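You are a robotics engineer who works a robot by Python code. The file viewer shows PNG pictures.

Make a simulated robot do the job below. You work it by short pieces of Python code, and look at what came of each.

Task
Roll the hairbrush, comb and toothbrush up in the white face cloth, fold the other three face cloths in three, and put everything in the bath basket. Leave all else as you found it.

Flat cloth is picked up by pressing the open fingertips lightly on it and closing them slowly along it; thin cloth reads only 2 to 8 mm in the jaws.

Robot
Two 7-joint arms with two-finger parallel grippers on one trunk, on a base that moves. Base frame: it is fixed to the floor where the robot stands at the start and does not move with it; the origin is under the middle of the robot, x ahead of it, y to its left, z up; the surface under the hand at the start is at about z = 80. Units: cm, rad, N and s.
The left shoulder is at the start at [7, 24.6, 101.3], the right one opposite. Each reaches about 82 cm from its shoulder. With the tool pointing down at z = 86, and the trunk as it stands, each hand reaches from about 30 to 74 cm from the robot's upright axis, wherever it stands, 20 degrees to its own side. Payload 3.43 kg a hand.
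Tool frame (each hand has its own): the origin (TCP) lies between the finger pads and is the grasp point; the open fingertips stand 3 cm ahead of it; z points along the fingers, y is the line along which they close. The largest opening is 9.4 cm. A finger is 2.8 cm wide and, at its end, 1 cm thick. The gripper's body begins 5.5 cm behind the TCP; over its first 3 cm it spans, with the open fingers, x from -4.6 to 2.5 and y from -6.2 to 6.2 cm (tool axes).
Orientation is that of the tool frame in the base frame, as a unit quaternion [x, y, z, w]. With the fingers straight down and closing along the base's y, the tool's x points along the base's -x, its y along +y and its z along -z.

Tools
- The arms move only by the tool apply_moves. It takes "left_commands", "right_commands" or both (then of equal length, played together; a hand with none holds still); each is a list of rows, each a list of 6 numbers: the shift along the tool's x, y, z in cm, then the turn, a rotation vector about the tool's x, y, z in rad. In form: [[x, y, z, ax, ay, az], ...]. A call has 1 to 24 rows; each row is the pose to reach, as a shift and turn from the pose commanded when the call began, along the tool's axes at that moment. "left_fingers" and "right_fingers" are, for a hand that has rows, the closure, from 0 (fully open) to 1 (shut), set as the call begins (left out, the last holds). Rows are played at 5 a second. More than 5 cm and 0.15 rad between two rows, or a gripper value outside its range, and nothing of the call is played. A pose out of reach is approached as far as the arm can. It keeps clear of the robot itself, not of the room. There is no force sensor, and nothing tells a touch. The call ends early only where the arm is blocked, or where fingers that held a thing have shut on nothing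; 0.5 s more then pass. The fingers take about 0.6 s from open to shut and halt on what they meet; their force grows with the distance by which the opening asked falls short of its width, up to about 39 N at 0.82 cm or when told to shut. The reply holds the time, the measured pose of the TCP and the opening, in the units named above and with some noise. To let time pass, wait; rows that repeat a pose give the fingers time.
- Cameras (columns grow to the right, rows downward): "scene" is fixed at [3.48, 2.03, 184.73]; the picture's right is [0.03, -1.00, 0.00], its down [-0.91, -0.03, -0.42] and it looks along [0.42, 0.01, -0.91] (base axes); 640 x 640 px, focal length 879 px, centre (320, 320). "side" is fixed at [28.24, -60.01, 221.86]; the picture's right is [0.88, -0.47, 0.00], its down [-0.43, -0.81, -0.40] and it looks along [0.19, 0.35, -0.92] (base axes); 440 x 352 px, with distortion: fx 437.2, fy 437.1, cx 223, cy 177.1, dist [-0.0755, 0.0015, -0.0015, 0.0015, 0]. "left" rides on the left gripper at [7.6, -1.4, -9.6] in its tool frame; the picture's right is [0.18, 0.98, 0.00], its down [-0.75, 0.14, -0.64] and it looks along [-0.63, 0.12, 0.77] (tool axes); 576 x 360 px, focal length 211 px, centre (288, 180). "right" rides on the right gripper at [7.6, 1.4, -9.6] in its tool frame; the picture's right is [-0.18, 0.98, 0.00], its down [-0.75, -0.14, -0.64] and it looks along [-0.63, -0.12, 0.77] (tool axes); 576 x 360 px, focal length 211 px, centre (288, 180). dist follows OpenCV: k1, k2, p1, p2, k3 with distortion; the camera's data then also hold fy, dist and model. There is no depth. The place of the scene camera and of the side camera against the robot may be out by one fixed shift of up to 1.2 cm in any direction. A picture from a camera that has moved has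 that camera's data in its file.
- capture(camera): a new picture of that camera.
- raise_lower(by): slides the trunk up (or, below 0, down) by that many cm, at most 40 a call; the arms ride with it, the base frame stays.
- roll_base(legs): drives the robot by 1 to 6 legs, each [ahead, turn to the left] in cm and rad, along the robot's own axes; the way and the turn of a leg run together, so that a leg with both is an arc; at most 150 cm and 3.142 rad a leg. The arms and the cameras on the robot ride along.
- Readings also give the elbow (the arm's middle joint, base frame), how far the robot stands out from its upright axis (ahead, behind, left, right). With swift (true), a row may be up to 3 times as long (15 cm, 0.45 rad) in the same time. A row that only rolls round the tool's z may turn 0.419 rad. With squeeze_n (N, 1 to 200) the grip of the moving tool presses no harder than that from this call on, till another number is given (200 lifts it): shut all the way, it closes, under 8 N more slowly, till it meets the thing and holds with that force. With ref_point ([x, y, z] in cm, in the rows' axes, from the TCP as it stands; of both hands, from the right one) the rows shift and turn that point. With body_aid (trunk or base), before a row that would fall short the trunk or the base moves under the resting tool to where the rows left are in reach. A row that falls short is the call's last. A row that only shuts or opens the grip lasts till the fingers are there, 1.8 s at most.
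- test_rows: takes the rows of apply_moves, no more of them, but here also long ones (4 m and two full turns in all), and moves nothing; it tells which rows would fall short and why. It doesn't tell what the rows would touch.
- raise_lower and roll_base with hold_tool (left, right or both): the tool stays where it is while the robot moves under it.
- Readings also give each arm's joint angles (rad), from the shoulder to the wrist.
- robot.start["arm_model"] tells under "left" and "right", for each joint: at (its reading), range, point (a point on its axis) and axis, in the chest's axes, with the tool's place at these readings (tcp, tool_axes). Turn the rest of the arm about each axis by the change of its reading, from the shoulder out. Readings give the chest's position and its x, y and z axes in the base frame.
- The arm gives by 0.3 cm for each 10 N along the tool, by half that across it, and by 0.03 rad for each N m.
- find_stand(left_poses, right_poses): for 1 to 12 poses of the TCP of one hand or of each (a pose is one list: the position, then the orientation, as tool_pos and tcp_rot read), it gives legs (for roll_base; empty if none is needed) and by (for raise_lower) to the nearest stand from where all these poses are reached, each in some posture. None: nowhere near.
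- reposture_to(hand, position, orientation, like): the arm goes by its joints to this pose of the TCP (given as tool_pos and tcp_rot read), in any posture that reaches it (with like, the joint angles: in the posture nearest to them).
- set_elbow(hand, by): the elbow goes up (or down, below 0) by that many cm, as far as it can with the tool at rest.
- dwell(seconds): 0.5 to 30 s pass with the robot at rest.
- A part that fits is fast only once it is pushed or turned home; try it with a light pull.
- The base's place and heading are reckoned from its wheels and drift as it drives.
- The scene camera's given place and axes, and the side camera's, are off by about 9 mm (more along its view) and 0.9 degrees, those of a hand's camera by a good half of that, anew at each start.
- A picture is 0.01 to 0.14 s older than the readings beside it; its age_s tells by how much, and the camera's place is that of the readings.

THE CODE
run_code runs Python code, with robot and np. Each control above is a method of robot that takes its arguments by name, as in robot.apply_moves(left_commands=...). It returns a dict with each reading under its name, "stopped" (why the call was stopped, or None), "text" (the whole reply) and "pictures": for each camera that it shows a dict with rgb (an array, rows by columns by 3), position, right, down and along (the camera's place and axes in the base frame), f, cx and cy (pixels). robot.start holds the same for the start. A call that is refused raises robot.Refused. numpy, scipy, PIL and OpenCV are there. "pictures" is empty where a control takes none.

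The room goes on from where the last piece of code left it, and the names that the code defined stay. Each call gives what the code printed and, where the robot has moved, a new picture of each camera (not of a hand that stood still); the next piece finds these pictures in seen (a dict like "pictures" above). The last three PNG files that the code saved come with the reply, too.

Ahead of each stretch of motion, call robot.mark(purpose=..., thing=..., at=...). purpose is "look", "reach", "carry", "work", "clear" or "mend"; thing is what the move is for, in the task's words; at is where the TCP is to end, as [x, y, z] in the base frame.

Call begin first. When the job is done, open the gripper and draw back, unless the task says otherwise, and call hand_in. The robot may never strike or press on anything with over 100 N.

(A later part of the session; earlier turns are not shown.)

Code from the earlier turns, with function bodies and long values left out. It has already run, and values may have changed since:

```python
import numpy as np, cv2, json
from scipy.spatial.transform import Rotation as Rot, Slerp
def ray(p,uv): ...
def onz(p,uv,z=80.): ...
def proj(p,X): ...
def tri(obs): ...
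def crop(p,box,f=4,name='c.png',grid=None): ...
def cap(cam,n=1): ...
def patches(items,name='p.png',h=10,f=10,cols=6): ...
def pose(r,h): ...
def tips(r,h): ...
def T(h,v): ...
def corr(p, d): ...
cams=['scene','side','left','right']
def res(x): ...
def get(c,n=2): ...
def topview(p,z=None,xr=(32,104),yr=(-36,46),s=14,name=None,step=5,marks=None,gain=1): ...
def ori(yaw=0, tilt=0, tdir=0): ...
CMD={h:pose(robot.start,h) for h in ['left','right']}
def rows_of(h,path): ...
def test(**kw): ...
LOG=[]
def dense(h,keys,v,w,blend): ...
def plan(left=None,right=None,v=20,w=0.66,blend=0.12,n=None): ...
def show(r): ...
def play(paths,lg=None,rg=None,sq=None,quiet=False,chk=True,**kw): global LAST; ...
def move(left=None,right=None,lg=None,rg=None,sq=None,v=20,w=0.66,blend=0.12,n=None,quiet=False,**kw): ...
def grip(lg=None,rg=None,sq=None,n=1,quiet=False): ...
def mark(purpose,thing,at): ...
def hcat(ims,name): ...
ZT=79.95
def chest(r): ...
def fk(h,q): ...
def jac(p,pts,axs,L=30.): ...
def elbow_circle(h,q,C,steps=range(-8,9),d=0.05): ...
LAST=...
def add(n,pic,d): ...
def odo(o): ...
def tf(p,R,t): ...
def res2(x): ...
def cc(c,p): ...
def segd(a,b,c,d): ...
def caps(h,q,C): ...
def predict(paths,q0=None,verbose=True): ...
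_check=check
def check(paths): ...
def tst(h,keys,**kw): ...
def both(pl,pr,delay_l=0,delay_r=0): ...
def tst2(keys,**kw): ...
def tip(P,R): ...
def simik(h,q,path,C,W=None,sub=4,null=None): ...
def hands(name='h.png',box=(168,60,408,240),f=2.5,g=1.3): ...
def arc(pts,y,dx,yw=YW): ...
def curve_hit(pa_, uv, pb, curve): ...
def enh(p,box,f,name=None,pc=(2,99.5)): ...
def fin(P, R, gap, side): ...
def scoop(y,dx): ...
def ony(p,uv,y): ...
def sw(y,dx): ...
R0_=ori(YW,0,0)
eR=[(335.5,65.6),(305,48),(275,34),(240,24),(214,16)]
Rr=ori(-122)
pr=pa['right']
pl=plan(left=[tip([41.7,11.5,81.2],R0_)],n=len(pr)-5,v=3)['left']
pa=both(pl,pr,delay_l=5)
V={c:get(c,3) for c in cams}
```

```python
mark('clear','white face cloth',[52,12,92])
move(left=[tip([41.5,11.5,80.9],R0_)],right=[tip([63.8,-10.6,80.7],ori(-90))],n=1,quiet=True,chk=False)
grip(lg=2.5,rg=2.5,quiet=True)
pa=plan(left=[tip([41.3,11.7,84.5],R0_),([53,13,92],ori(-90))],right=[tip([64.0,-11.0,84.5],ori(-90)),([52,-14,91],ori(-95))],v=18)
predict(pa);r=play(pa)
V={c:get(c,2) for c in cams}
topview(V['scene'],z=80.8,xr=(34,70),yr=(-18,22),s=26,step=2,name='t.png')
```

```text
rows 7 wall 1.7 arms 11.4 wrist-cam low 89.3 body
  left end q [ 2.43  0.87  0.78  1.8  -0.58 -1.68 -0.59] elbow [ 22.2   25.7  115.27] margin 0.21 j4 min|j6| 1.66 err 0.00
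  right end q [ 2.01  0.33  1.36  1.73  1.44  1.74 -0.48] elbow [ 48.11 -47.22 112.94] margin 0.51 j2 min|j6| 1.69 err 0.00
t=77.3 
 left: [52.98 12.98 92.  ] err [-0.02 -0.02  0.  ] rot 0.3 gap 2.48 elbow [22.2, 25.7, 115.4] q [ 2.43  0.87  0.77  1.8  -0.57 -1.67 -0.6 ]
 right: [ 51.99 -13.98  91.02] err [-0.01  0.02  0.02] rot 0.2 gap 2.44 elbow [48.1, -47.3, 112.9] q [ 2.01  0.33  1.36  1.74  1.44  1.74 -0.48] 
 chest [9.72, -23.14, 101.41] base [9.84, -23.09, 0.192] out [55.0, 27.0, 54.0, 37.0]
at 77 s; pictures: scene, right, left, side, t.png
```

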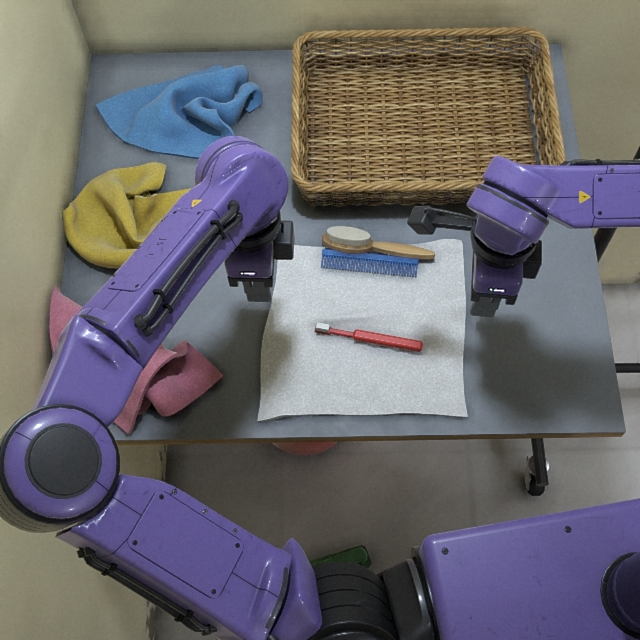

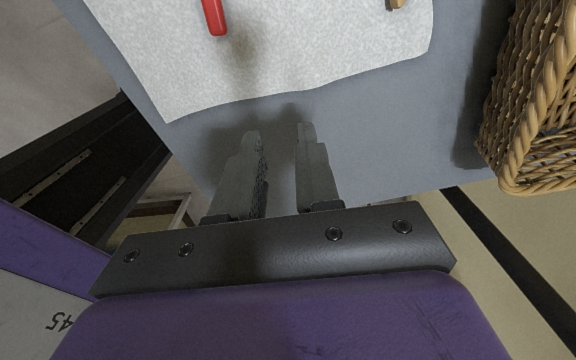

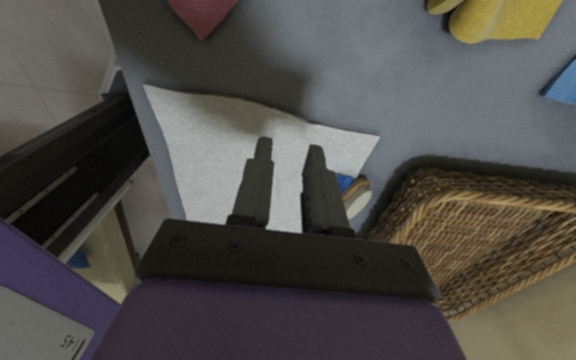

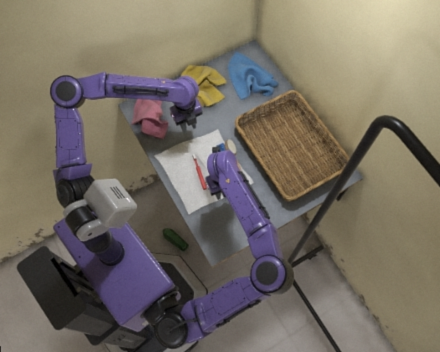

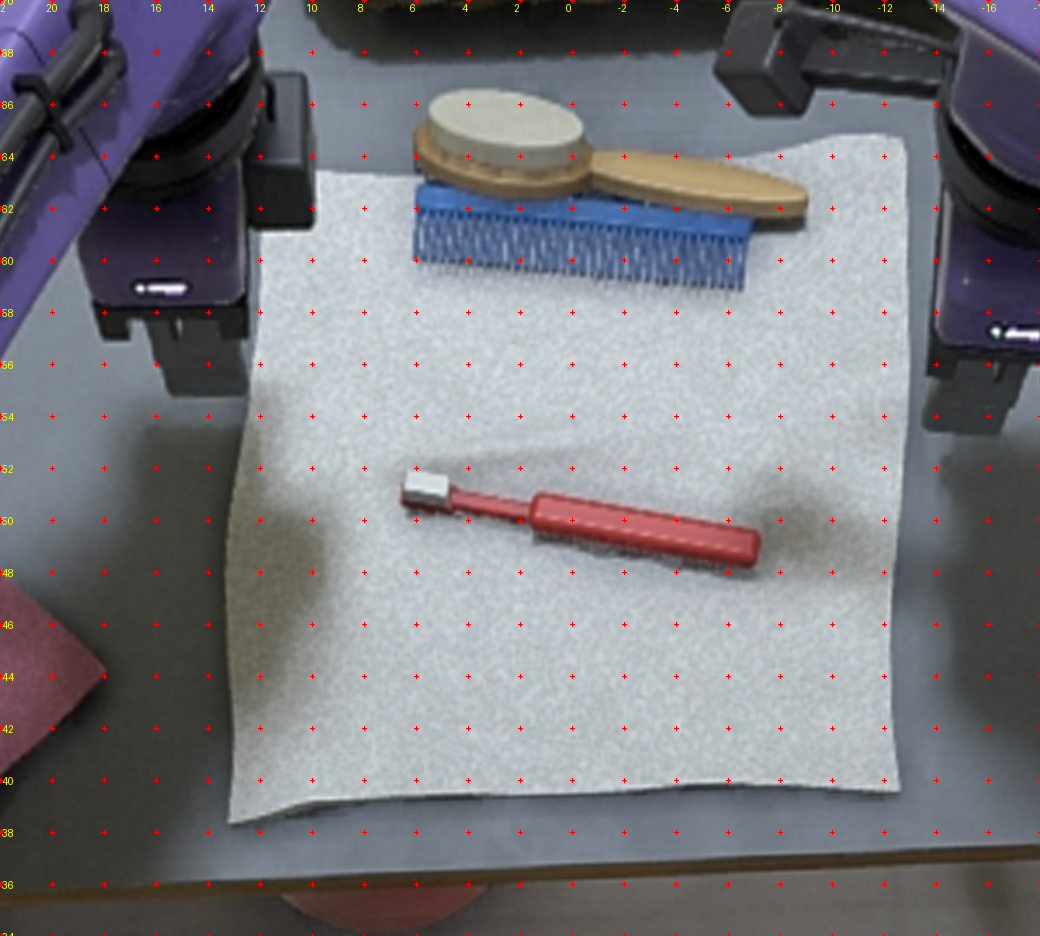

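```python
V={c:get(c,6) for c in cams}
enh(V['left'],(320,150,390,230),13,'a.png',(2,99.9));crop(V['scene'],(305,215,450,290),8,'b.png',10)
print('bristle',tri([(V['scene'],(348.5,234)),(V['side'],(232.5,146)),(V['left'],(358.5,204))]))
print('tip',tri([(V['scene'],(434,254.5)),(V['right'],(396,8))]))
```

```text
bristle (array([64.76,  2.6 , 81.91]), array([0.11, 0.18, 0.07]))
tip (array([61.62, -8.86, 82.13]), array([0.04, 0.04]))
at 77 s; pictures: a.png, b.png
```

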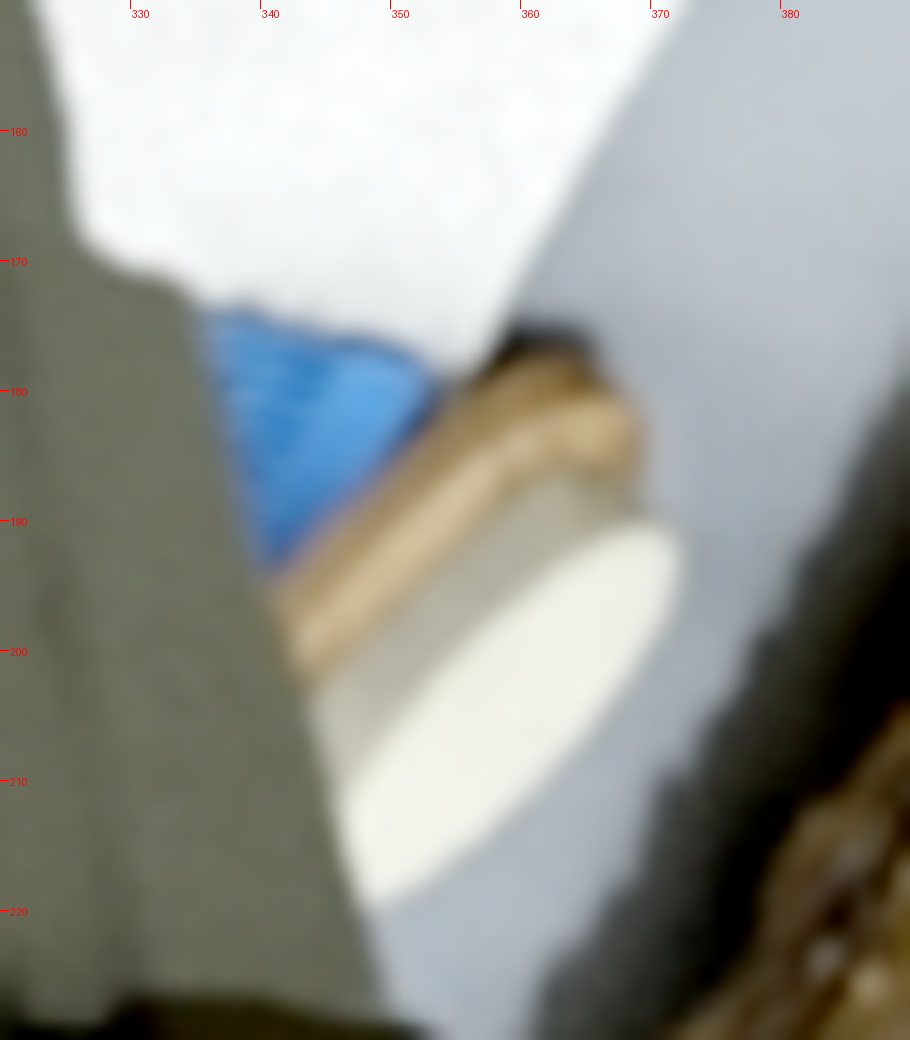

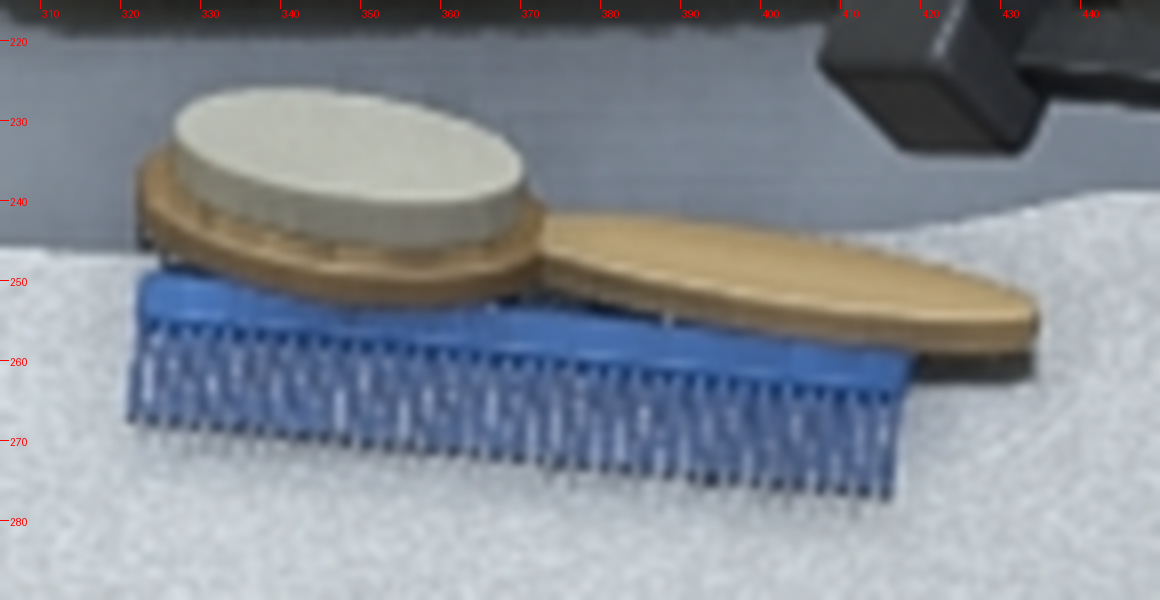

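```python
Rbl=ori(-101.5,10,168.5);Rtr=ori(-98.5)
pl=plan(left=[tip([64.9,2.8,85],Rbl),tip([64.4,2.6,80.55],Rbl)],v=14)['left']
pr=plan(right=[tip([50.0,-1.5,85],Rtr),tip([49.95,-1.5,80.5],Rtr)],v=14)['right']
pa=both(pl,pr,delay_r=1);predict(pa);print(_check(pa))
mark('mend','hairbrush and toothbrush',pl[-1][0])
r=play(pa,lg=4.9,rg=3.2);hands()
```

```text
rows 10 wall 7.1 arms -1.5 fore-wrist low 87.5 body
  left end q [ 1.94  0.26  0.9   1.1  -0.39 -1.75 -0.82] elbow [ 37.43  12.9  110.14] margin 0.56 j1 min|j6| 1.67 err 0.00
  right end q [ 1.83 -0.11  1.33  1.33  1.4   1.65 -0.34] elbow [ 47.34 -34.51 108.08] margin 0.29 j2 min|j6| 1.65 err 0.00
every row is in reach
t=80.0 
 left: [65.71  2.84 87.5 ] err [0.8  0.34 4.  ] rot 4.0 gap 4.81 elbow [36.5, 13.0, 112.3] q [ 2.03  0.27  0.9   1.11 -0.38 -1.74 -0.82]
 right: [49.91 -1.52 85.2 ] err [-0.04 -0.02  1.7 ] rot 0.1 gap 3.15 elbow [47.2, -34.6, 108.9] q [ 1.86 -0.11  1.34  1.33  1.41  1.68 -0.36] 
 chest [9.65, -23.17, 101.41] base [9.83, -23.09, 0.194] out [68.0, 27.0, 38.0, 31.0] STOPPED stopped in row 10 (left hand): the arm was blocked; the commanded pose is now the measured one
time: 80.0
left_tool_pos: [65.71, 2.84, 87.5]
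left_tcp_rot: [0.769, 0.637, -0.029, -0.046]
left_finger_gap: 4.81
left_joint angles: [2.026, 0.272, 0.895, 1.108, -0.375, -1.742, -0.82]
left_elbow: [36.5, 13.0, 112.3]
right_tool_pos: [49.91, -1.52, 85.2]
right_tcp_rot: [0.757, 0.653, 0.0, 0.001]
right_finger_gap: 3.15
right_joint angles: [1.862, -0.11, 1.34, 1.326, 1.412, 1.677, -0.361]
right_elbow: [47.2, -34.6, 108.9]
left joints allow a turn about the tool's z of: [2.793, -4.363]
right joints allow a turn about the tool's z of: [4.189, -2.618]
trunk travel left (down, up): [-59.5, 24.5]
robot x, y, heading: [9.83, -23.09, 0.194]
stands out: [68.0, 27.0, 38.0, 31.0]
chest position: [9.65, -23.17, 101.41]
chest axes: [[0.9804, 0.1972, 0.0008], [-0.1972, 0.9804, -0.0001], [-0.0008, -0.0001, 1.0]]
stopped in row 10 (left hand): the arm was blocked; the commanded pose is now the measured one
Traceback (most recent call last):
  File "code48", line 7, in <module>
    r=play(pa,lg=4.9,rg=3.2);hands()
  File "code9", line 52, in play
    show(r);print(r['text']);raise RuntimeError('stopped: '+str(r['stopped']))
                             ^^^^^^^^^^^^^^^^^^^^^^^^^^^^^^^^^^^^^^^^^^^^^^^^^
RuntimeError: stopped: stopped in row 10 (left hand): the arm was blocked; the commanded pose is now the measured one
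at 80 s; pictures: scene, right, left, side
```

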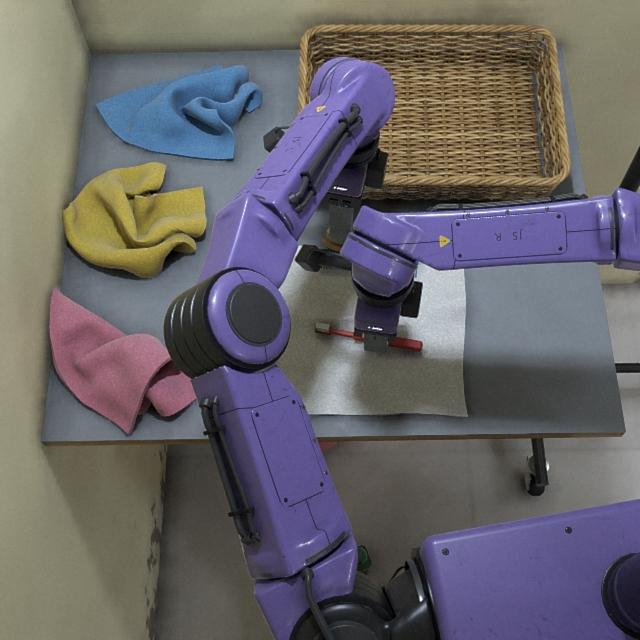

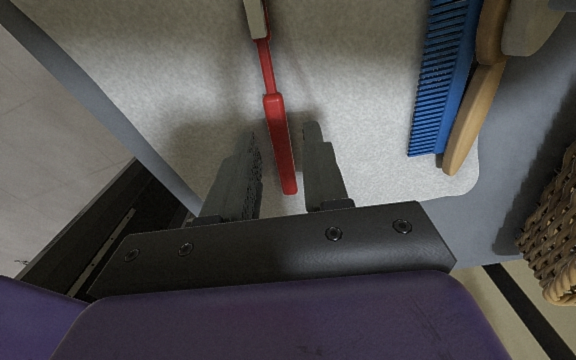

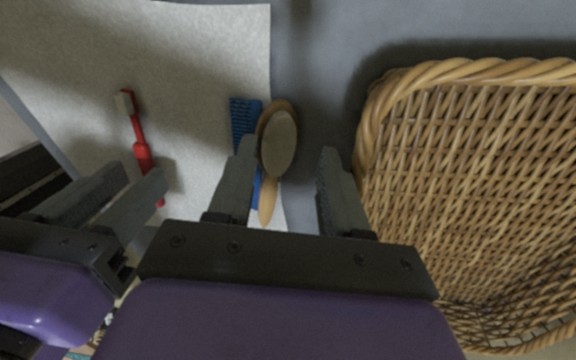

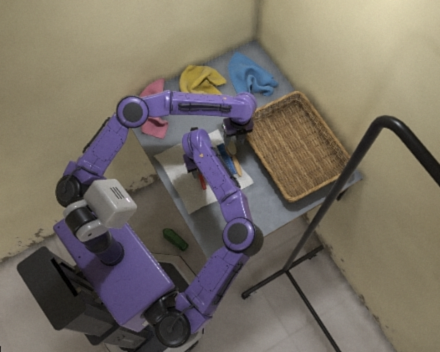

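```python
for h in ['left','right']: CMD[h]=pose(LAST,h)
V={c:get(c,3) for c in cams}
sc=V['scene']
rimL=[(400,80),(420,73),(450,70),(500,70),(576,72)]
for uv in [(303.5,160),(303.5,140),(304,120)]: print(curve_hit(sc,uv,V['left'],rimL))
hcat([topview(sc,z=85.8,xr=(62,102),yr=(-30,16),s=13,step=2),topview(V['side'],z=85.8,xr=(62,102),yr=(-30,16),s=13,step=2)],'t.png')
topview(V['left'],z=85.8,xr=(58,82),yr=(-6,16),s=26,step=2,name='t2.png',gain=1.3)
```

```text
(array([75.08,  8.96, 84.02]), np.float64(0.2))
(array([78.03,  9.06, 84.58]), np.float64(0.2))
(array([83.69,  9.34, 81.78]), np.float64(34.5))
at 80 s; pictures: t.png, t2.png
```

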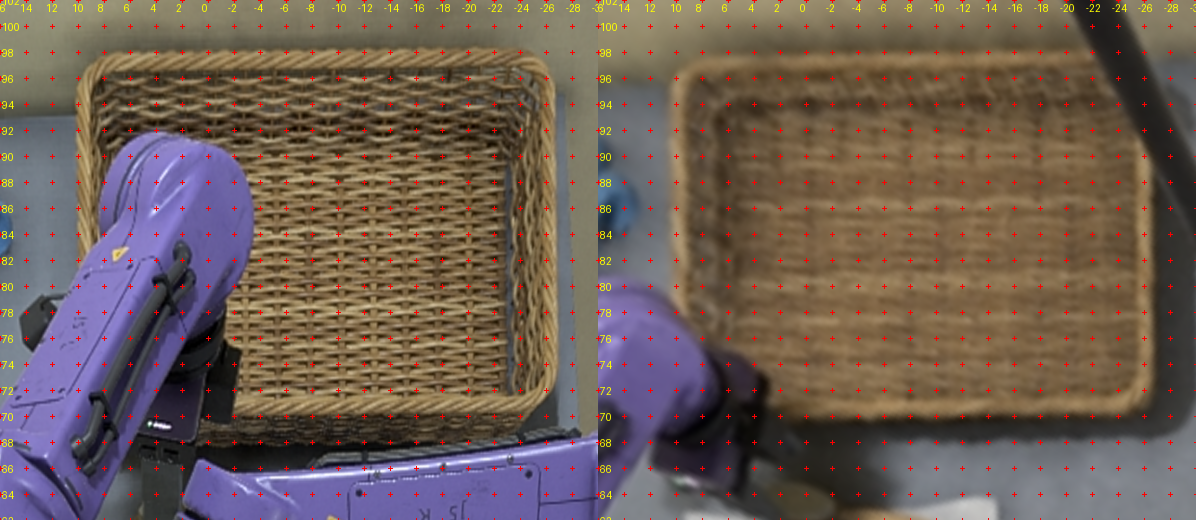

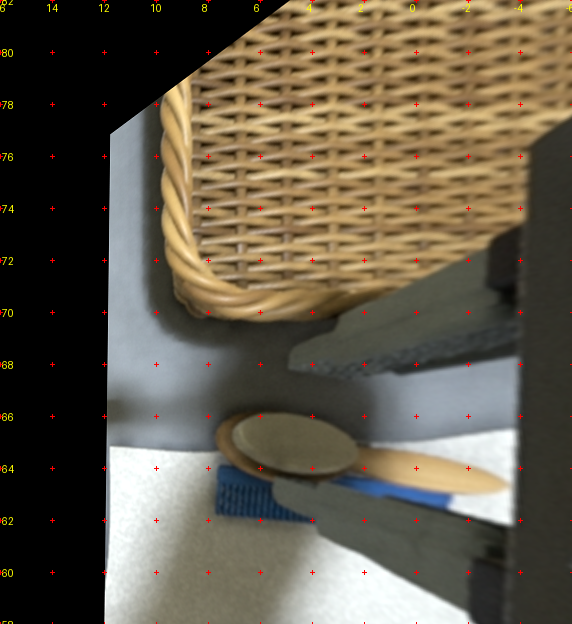

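```python
def gpts(h,g):
    P=[]
    for s_ in (1,-1):
        for z_,o in [(3,0.8),(2.5,1),(1.5,1),(1,1.5),(0,1.55),(-1,1.6),(-2,1.7),(-3,1.8),(-4,1.9),(-5.5,2.0)]:
            for x_ in (-1.4,0,1.4):
                for y_ in (g/2,g/2+o): P.append((x_,s_*y_,z_,0))
    yb=max(5.4,g/2+1.6)
    for z_ in (-5.5,-8.5,-12):
        for x_ in (-4.6,-2,0,2.5):
            for y_ in np.linspace(-yb,yb,9): P.append((x_,y_,z_,0))
    sy=-1.4 if h=='left' else 1.4
    P+=[(8.2,sy,-10.4,2.1),(5.5,sy/2,-12.5,1.3),(0,0,-16,5),(0,0,-19,6)]
    return np.array(P,float)
def loop(c,n=60): c=np.array(c,float);return np.concatenate([a+(b-a)*np.linspace(0,1,n)[:,None] for a,b in zip(c,np.roll(c,-1,0))])
def setbasket(dx=0,dy=0):
    global BK
    rim=loop([(70.25,9.1,85.8),(70.9,-26,85.8),(97.6,-25.9,85.8),(96.8,9.3,85.8)]);bot=loop([(72.0,7.6,80.4),(72.6,-24.7,80.4),(96.6,-24.4,80.4),(96,7.8,80.4)])
    BK=np.concatenate([np.c_[rim+(bot-rim)*t+[dx,dy,0],np.full(len(rim),0.75 if t==0 else 0.4)] for t in (0,.25,.5,.75,1)])
setbasket()
def clearance(h,path,g):
    G=gpts(h,g);b=99;w=99;t=99
    for p,R in path:
        X=p+R.apply(G[:,:3])
        b=min(b,(np.linalg.norm(X[:,None]-BK[None,:,:3],axis=2)-G[:,3:4]-BK[None,:,3]).min())
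        w=min(w,(39.5+0.04*(X[:,0]-36)-X[:,1]-G[:,3]).min(),(98.3+0.035*(40-X[:,1])-X[:,0]-G[:,3]).min())
        m=(G[:,2]<0)&(X[:,0]>36)
        if m.any(): t=min(t,(X[m,2]-G[m,3]).min()-ZT)
    return b,w,t
def go(pa,lg=None,rg=None,sq=None,quiet=False,dry=False,minwall=0.7,minb=0.3,minarm=0.5,**kw):
    w=predict(pa,verbose=False);ok=w['wall']>minwall and w['arm']>minarm or (w['arm']>minarm and 'left' not in pa);s=f"rows {len(next(iter(pa.values())))} elbow-wall {w['wall']:.1f} arms {w['arm']:.1f}"
    for h,g in (('left',lg),('right',rg)):
        if h in pa:
            g0=LAST[h+'_finger_gap'];b,wl,t=clearance(h,pa[h],max(g0,g or 0));s+=f' | {h} basket {b:.1f} walls {wl:.1f} body-table {t:.1f}'
            ok=ok and b>minb and wl>0.5 and t>0.4
    t=_check(pa);ok=ok and 'every row' in t
    print(s,'' if 'every row' in t else t)
    if dry: return w
    if not ok: raise RuntimeError('not clear')
    return play(pa,lg,rg,sq,quiet,chk=False,**kw)
print(clearance('left',[CMD['left']],4.8))
Rbl=ori(-101.5,3,168.5)
pa=both(plan(left=[tip([64.35,2.6,85.0],Rbl)],v=4)['left'],plan(right=[tip([49.95,-1.5,80.5],Rtr)],v=6)['right'])
print(clearance('left',plan(left=[tip([64.35,2.6,85.0],Rbl),tip([64.3,2.6,80.75],Rbl)])['left'][1:],4.8))
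go(pa,dry=True)
```

```text
(np.float64(0.017836280129992166), np.float64(25.95233295923255), np.float64(8.093746894020214))
(np.float64(0.7873369688864071), np.float64(27.778543496724964), np.float64(4.585174314046526))
rows 4 elbow-wall 17.9 arms -0.6 | left basket 0.2 walls 26.3 body-table 8.2 | right basket 14.3 walls 31.7 body-table 4.5
at 80 s; pictures: scene, side
```

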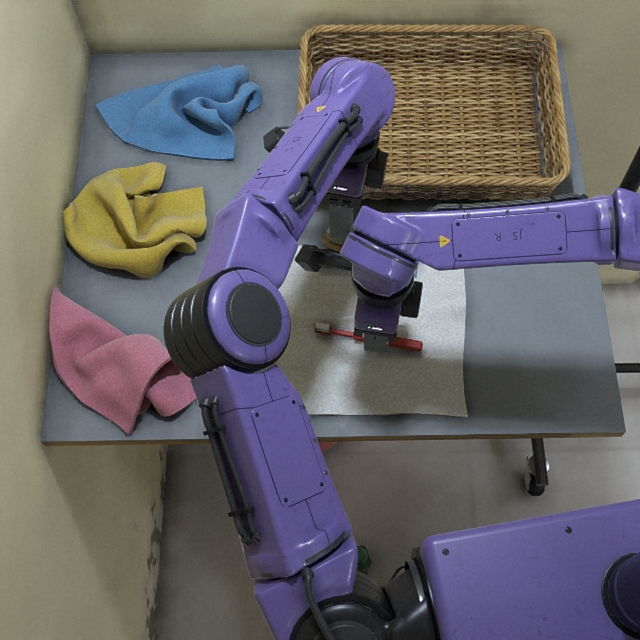

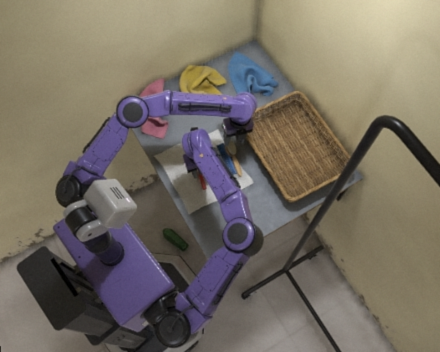

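```python
mark('mend','toothbrush',[49.95,-1.5,83.5])
go(pa,minb=0.1,minarm=-2,quiet=True)
r=grip(rg=0,sq=15,quiet=True);print(r['right_finger_gap'],r['right_tool_pos'])
assert 1<r['right_finger_gap']<1.8
pr=plan(right=[([49.9,-1.7,87],Rtr),([47,-15,88.5],ori(-88.7))],v=18)['right']
pl=plan(left=[tip([64.3,2.6,80.75],Rbl)],v=7)['left']
mark('mend','hairbrush',pl[-1][0])
r=go(both(pl,pr,delay_l=3),minarm=-2)
hands()
```

```text
rows 4 elbow-wall 17.9 arms -0.6 | left basket 0.2 walls 26.3 body-table 8.2 | right basket 14.3 walls 31.7 body-table 4.5 
1.33 [50.01, -1.45, 83.45]
rows 8 elbow-wall 17.7 arms -0.0 | left basket 0.9 walls 27.8 body-table 4.6 | right basket 14.6 walls 31.8 body-table 5.5 
t=85.0 
 left: [64.22  2.68 83.75] err [-0.23  0.11  0.  ] rot 1.4 gap 4.59 elbow [35.9, 15.1, 111.6] q [ 2.    0.35  0.9   1.26 -0.51 -1.58 -0.83]
 right: [ 46.98 -15.01  88.51] err [-0.02 -0.01  0.01] rot 0.3 gap 1.33 elbow [48.4, -48.1, 112.3] q [ 1.98  0.36  1.37  1.93  1.41  1.68 -0.41] 
 chest [9.67, -23.2, 101.62] base [9.82, -23.09, 0.194] out [66.0, 27.0, 40.0, 38.0]
at 85 s; pictures: scene, right, left, side, h.png
```

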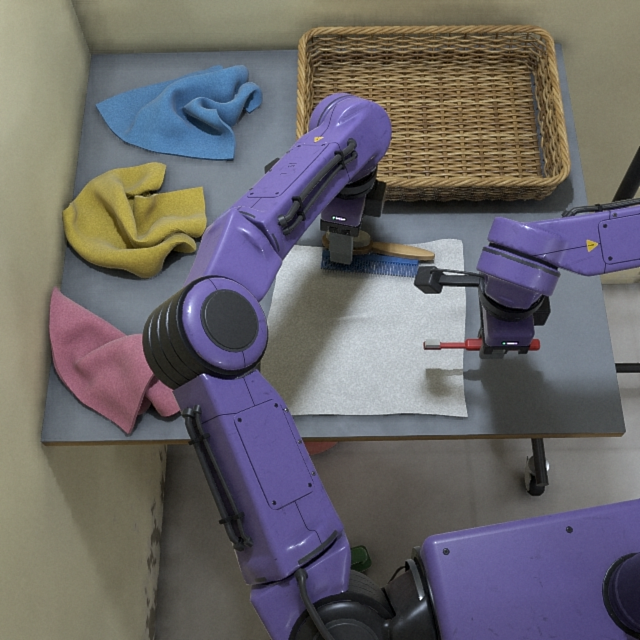

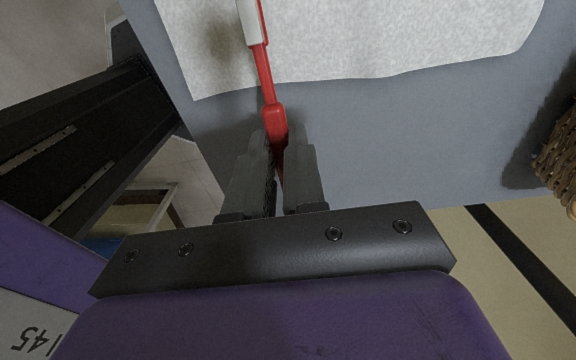

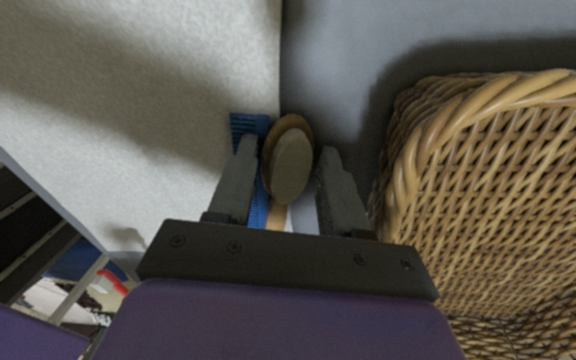

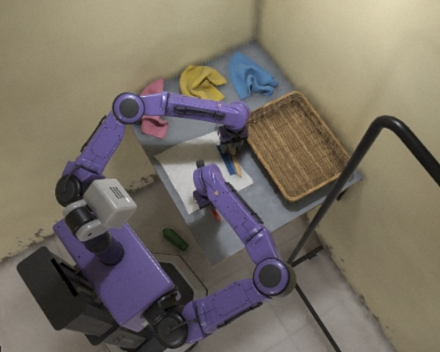

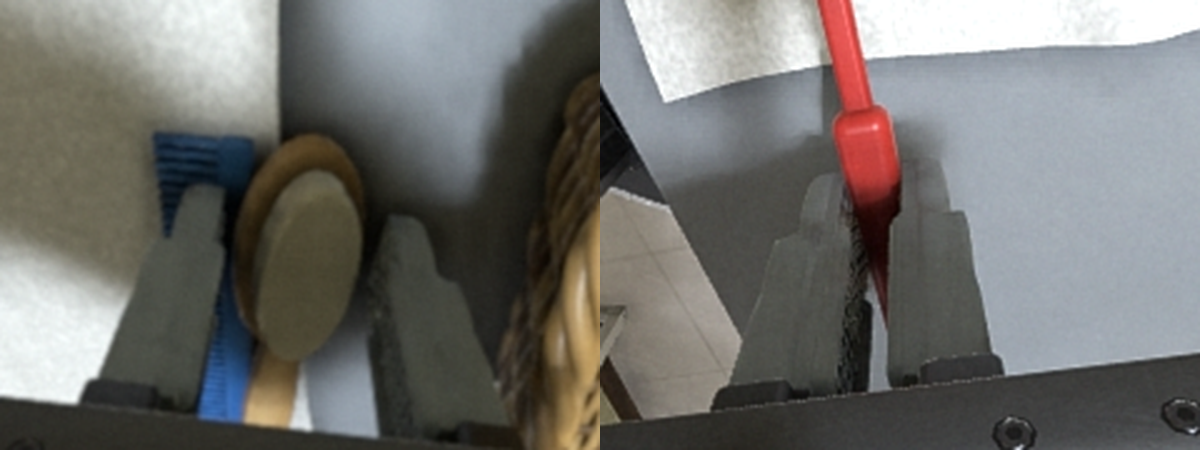

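```python
for r_ in LOG[-4:]:
    p_,R_=pose(r_,'left');print(r_['time'],p_,R_.apply([0,0,1])*57.3,r_['left_finger_gap'],r_['chest position'],r_['chest axes'][2])
p_,R_=tip([64.35,2.6,85.0],Rbl);print(p_,R_.apply([0,0,1])*57.3)
V={c:get(c,3) for c in cams}
hcat([topview(V['scene'],z=85.8,xr=(62,102),yr=(-30,16),s=13,step=2),topview(V['left'],z=85.8,xr=(58,82),yr=(-6,16),s=22,step=2,gain=1.4)],'t.png')
```

```text
80.0 [65.71  2.84 87.5 ] [ -5.91   1.94 -56.96] 4.81 [9.65, -23.17, 101.41] [-0.0008, -0.0001, 1.0]
81.2 [64.37  2.65 87.75] [ -4.21   1.01 -57.14] 4.59 [9.71, -23.15, 101.42] [0.0001, 0.0002, 1.0]
82.8 [64.38  2.65 87.74] [ -4.3    0.93 -57.13] 4.59 [9.73, -23.16, 101.42] [0.0001, 0.0001, 1.0]
85.0 [64.22  2.68 83.75] [ -4.3    0.93 -57.13] 4.59 [9.67, -23.2, 101.62] [-0.0005, -0.0004, 1.0]
[64.5   2.57 88.  ] [ -2.94   0.6  -57.22]
at 85 s; pictures: t.png
```

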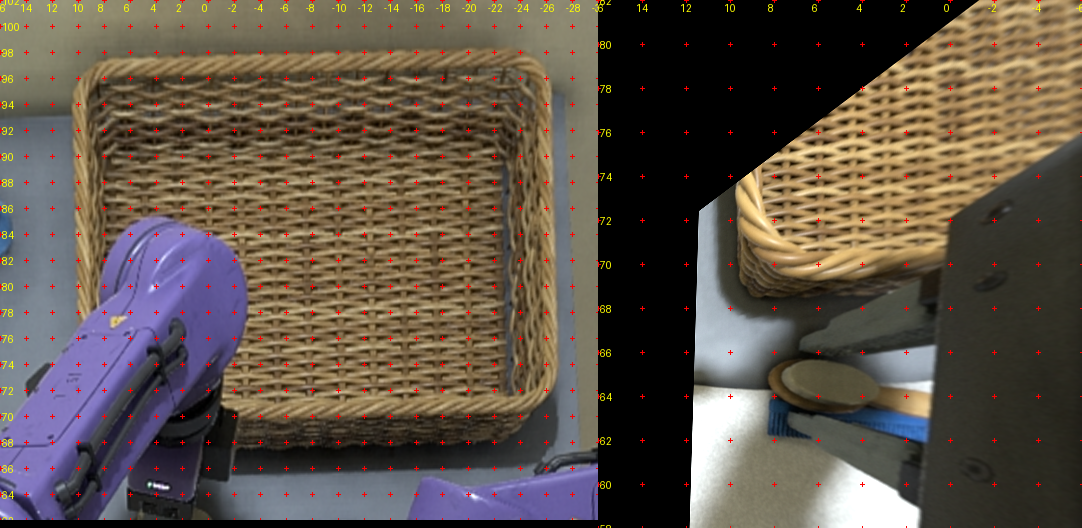

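```python
setbasket(-0.3,0.1)
Rm=Rot.from_quat(np.mean([LOG[i]['left_tcp_rot'] for i in (-3,-2,-1)],0))
CMD['left']=(CMD['left'][0]+np.array([-0.125,0.08,-0.255]),Rm)
p_=CMD['left'][0]+np.array([0,0,0.3])
r=play({'left':[(p_,Rm)]*3},lg=0,sq=15,chk=False)
hands()
```

```text
t=85.8 
 left: [64.21  2.71 83.84] err [-0.12  0.06  0.05] rot 0.1 gap 3.74 elbow [35.8, 15.1, 111.7] q [ 2.    0.35  0.9   1.26 -0.51 -1.58 -0.84]
 right: [ 46.99 -14.97  88.52] err [-0.01  0.03  0.02] rot 0.3 gap 1.33 elbow [48.4, -48.1, 112.3] q [ 1.98  0.36  1.37  1.93  1.41  1.68 -0.41] 
 chest [9.68, -23.17, 101.6] base [9.82, -23.09, 0.194] out [66.0, 27.0, 40.0, 38.0]
at 86 s; pictures: scene, left, side, h.png
```

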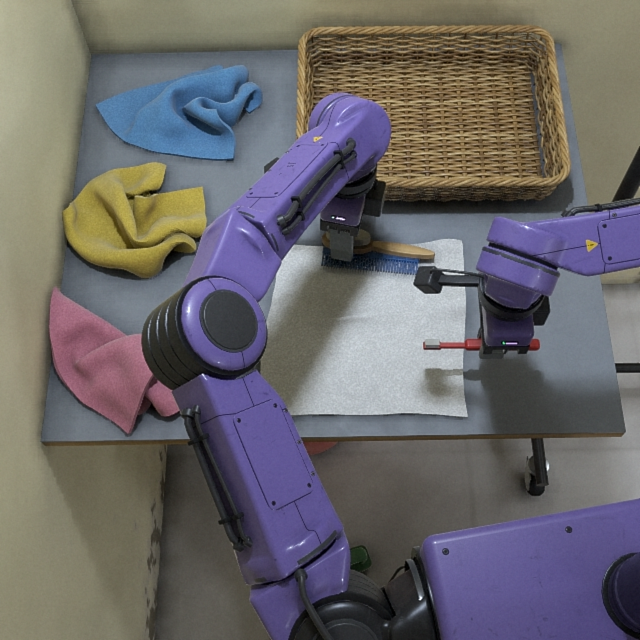

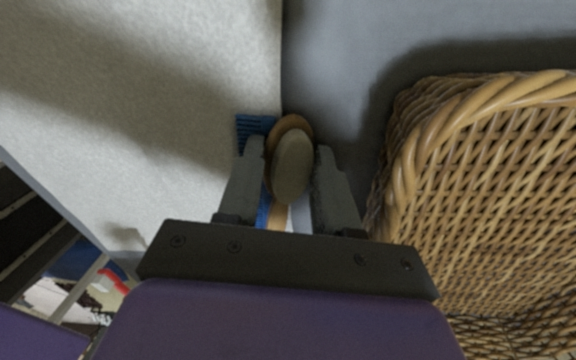

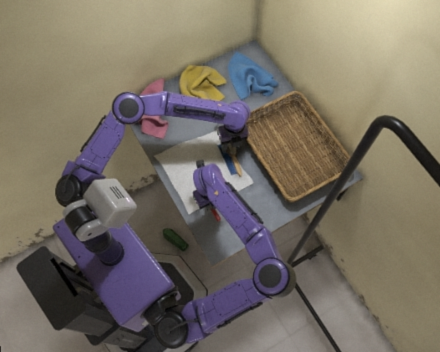

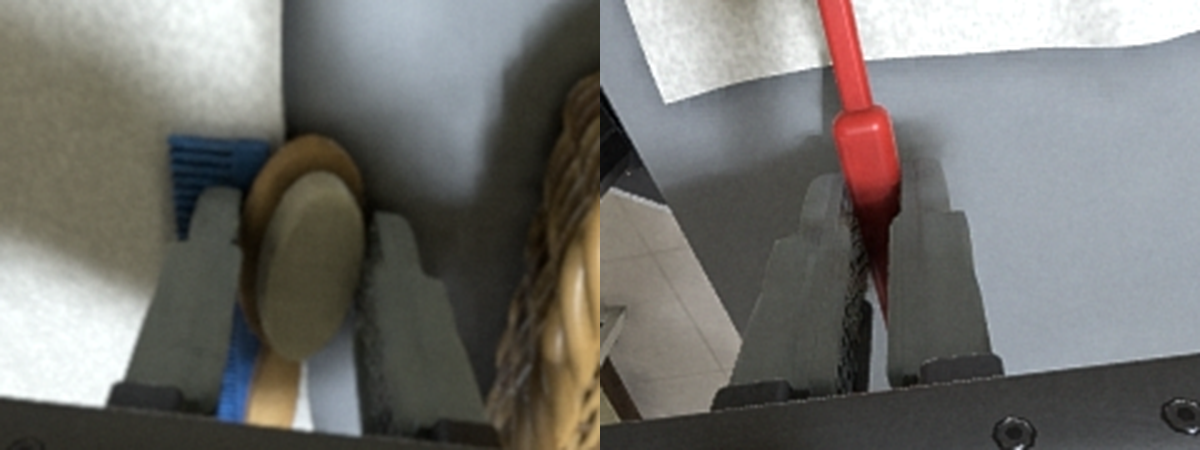

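```python
Rp=ori(-89.5,4,0)
mark('mend','hairbrush',[52,3.4,84.1])
r=go(plan(left=[(CMD['left'][0]+[-0.3,0,3.5],CMD['left'][1]),tip([52.2,3.4,84],Rp),tip([52.2,3.4,81.1],Rp)],v=12));hands()
```

```text
rows 10 elbow-wall 9.8 arms 2.8 | left basket 1.2 walls 26.4 body-table 4.9 
t=88.2 
 left: [51.93  3.47 84.02] err [-0.06  0.07 -0.07] rot 0.3 gap 3.74 elbow [26.4, 22.6, 116.4] q [ 2.34  0.69  0.74  2.   -0.83 -1.25 -0.44]
 right: [ 47.07 -14.96  88.48] err [ 0.07  0.04 -0.02] rot 0.2 gap 1.33 elbow [48.4, -48.1, 112.3] q [ 1.98  0.36  1.37  1.93  1.42  1.68 -0.41] 
 chest [9.73, -23.15, 101.55] base [9.82, -23.09, 0.194] out [52.0, 27.0, 49.0, 38.0]
at 88 s; pictures: scene, left, side, h.png
```

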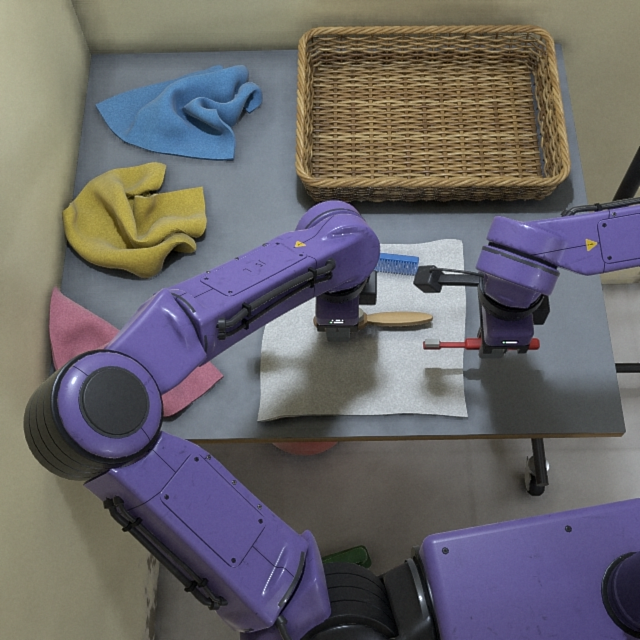

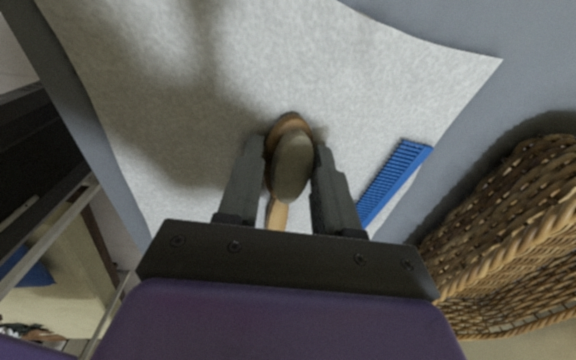

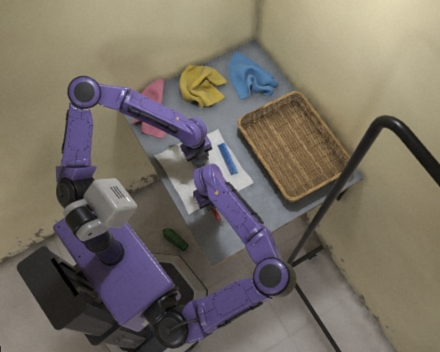

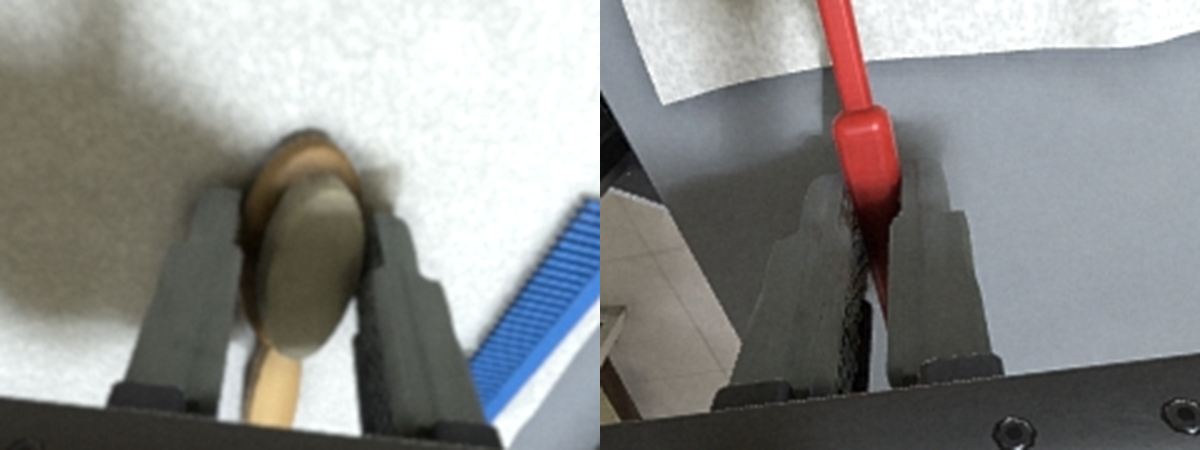

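```python
grip(lg=4.8,quiet=True)
mark('mend','comb',[61,-0.3,83.4])
r=go(plan(left=[tip([52.3,3.6,84],Rp),tip([60.8,0.5,84.5],ori(-95))],v=14))
V={c:get(c,3) for c in ['scene','left']}
kw=dict(z=80.9,xr=(46,68),yr=(-14,12),s=23,step=2)
hcat([topview(V['scene'],**kw),topview(V['left'],gain=1.2,**kw)],'t.png')
```

```text
rows 7 elbow-wall 9.9 arms 2.8 | left basket 4.6 walls 26.3 body-table 5.6 
t=90.5 
 left: [60.69  0.53 87.45] err [-0.11  0.03 -0.05] rot 0.2 gap 4.81 elbow [32.7, 16.8, 115.6] q [ 2.18  0.43  0.88  1.53 -0.55 -1.48 -0.63]
 right: [ 47.06 -14.96  88.47] err [ 0.06  0.04 -0.03] rot 0.2 gap 1.33 elbow [48.4, -48.1, 112.3] q [ 1.98  0.36  1.37  1.93  1.42  1.68 -0.41] 
 chest [9.73, -23.16, 101.54] base [9.82, -23.09, 0.194] out [60.0, 27.0, 43.0, 38.0]
at 91 s; pictures: scene, left, side, t.png
```

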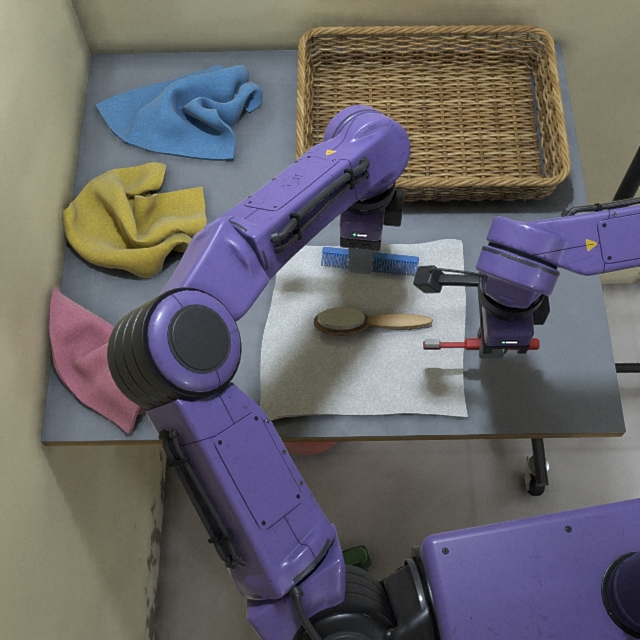

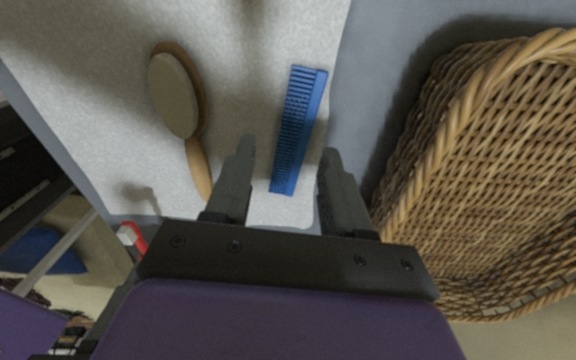

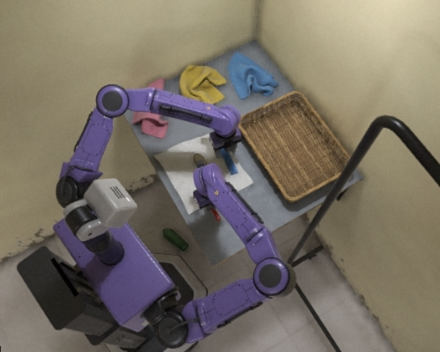

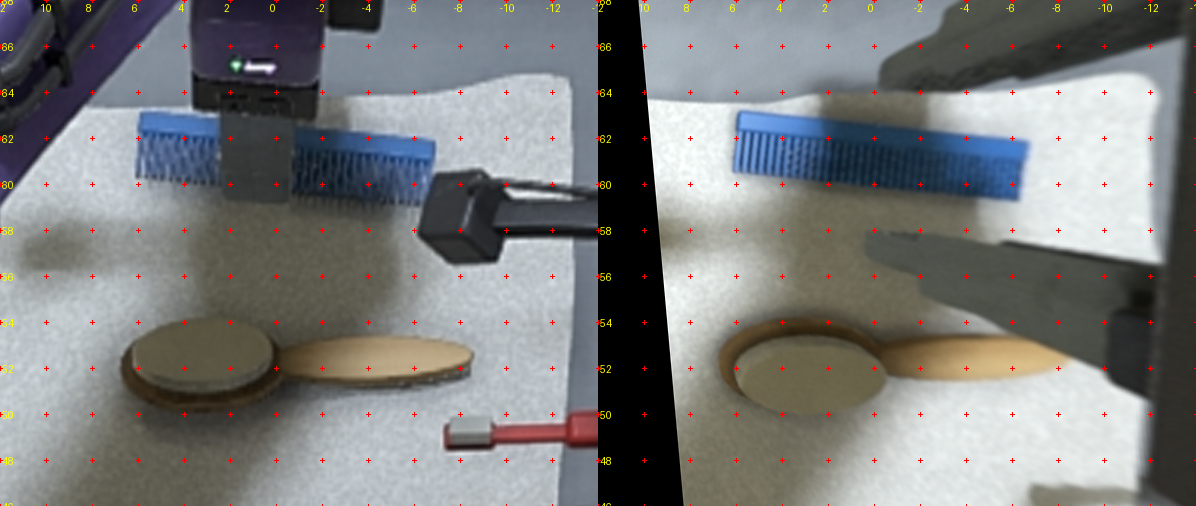

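```python
Rc=ori(-95.7)
go(plan(left=[tip([61.3,-0.3,80.5],Rc)],v=9),quiet=True)
r=grip(lg=0,sq=15,quiet=True);print(r['left_finger_gap'],r['left_tool_pos'])
assert 2.5<r['left_finger_gap']<3
pl=plan(left=[tip([61.2,-0.1,84],Rc),tip([57,17.5,86],ori(-89.5))],v=18)['left']
pr=plan(right=[tip([49.7,-1.5,84],ori(-89)),tip([49.7,-1.5,80.58],ori(-89))],v=14)['right']
mark('mend','toothbrush',pr[-1][0])
r=go(both(pl,pr,delay_r=3));hands()
```

```text
rows 5 elbow-wall 16.0 arms 5.8 | left basket 3.8 walls 29.6 body-table 4.5 
2.74 [61.25, -0.22, 83.52]
rows 11 elbow-wall 7.5 arms 4.8 | left basket 4.6 walls 12.5 body-table 5.6 | right basket 14.6 walls 31.3 body-table 4.6 
t=96.4 
 left: [56.87 17.59 88.89] err [-0.13  0.09 -0.11] rot 0.4 gap 2.74 elbow [24.7, 25.1, 114.3] q [ 2.31  0.81  0.73  1.59 -0.61 -1.59 -0.79]
 right: [49.71 -1.43 83.46] err [ 0.01  0.07 -0.12] rot 0.4 gap 1.33 elbow [47.3, -34.4, 108.2] q [ 1.83 -0.12  1.32  1.33  1.41  1.64 -0.5 ] 
 chest [9.74, -23.13, 101.54] base [9.82, -23.09, 0.194] out [60.0, 27.0, 52.0, 31.0]
at 97 s; pictures: scene, right, left, side, h.png
```

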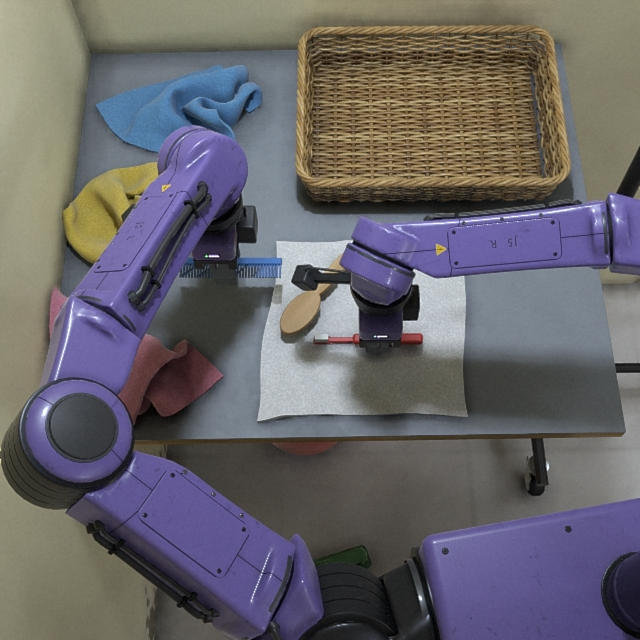

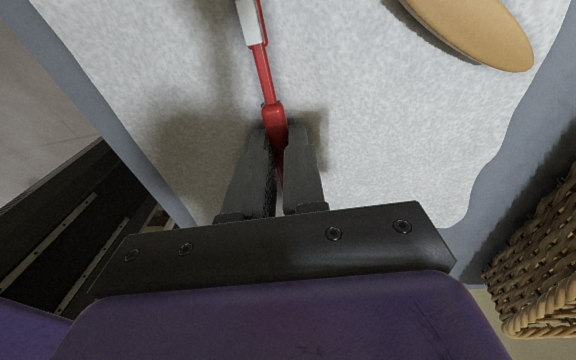

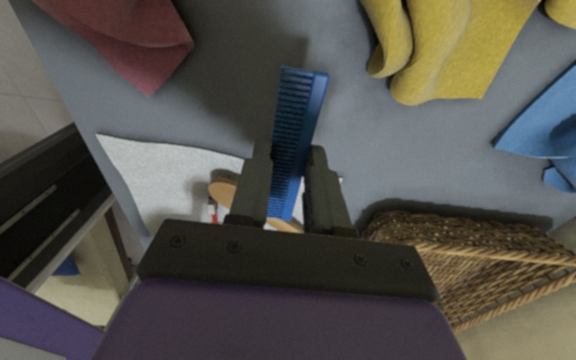

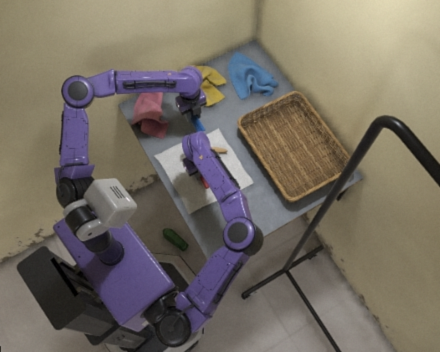

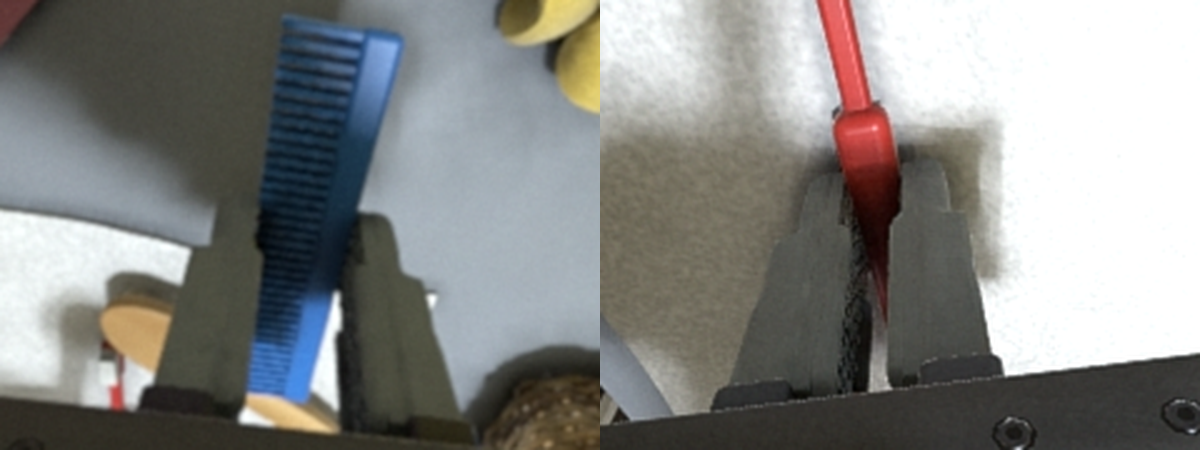

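```python
mark('clear','toothbrush',[42,-11,88])
grip(rg=2.2,quiet=True)
r=go(plan(right=[tip([49.6,-1.6,84],ori(-89)),tip([42,-14,85.5],ori(-89))],v=18))
V={c:get(c,3) for c in cams}
print('head',tri([(V['scene'],(300,312)),(V['left'],(228,194))]))
kw=dict(z=81.4,xr=(36,68),yr=(-16,16),s=19,step=2)
hcat([topview(V['scene'],**kw),topview(V['side'],**kw)],'t.png')
```

```text
rows 7 elbow-wall 7.2 arms 4.9 | right basket 15.0 walls 31.4 body-table 5.7 
t=99.3 
 left: [56.86 17.57 88.91] err [-0.14  0.07 -0.09] rot 0.3 gap 2.74 elbow [24.7, 25.1, 114.3] q [ 2.31  0.81  0.73  1.59 -0.61 -1.59 -0.79]
 right: [ 42.06 -13.97  88.49] err [ 0.06  0.03 -0.01] rot 0.2 gap 2.22 elbow [48.4, -46.6, 112.4] q [ 1.98  0.31  1.42  2.02  1.41  1.67 -0.25] 
 chest [9.73, -23.15, 101.54] base [9.82, -23.09, 0.194] out [60.0, 27.0, 52.0, 36.0] 
head (array([52.17,  8.8 , 82.17]), array([0.57, 0.57]))
at 99 s; pictures: scene, right, side, t.png
```

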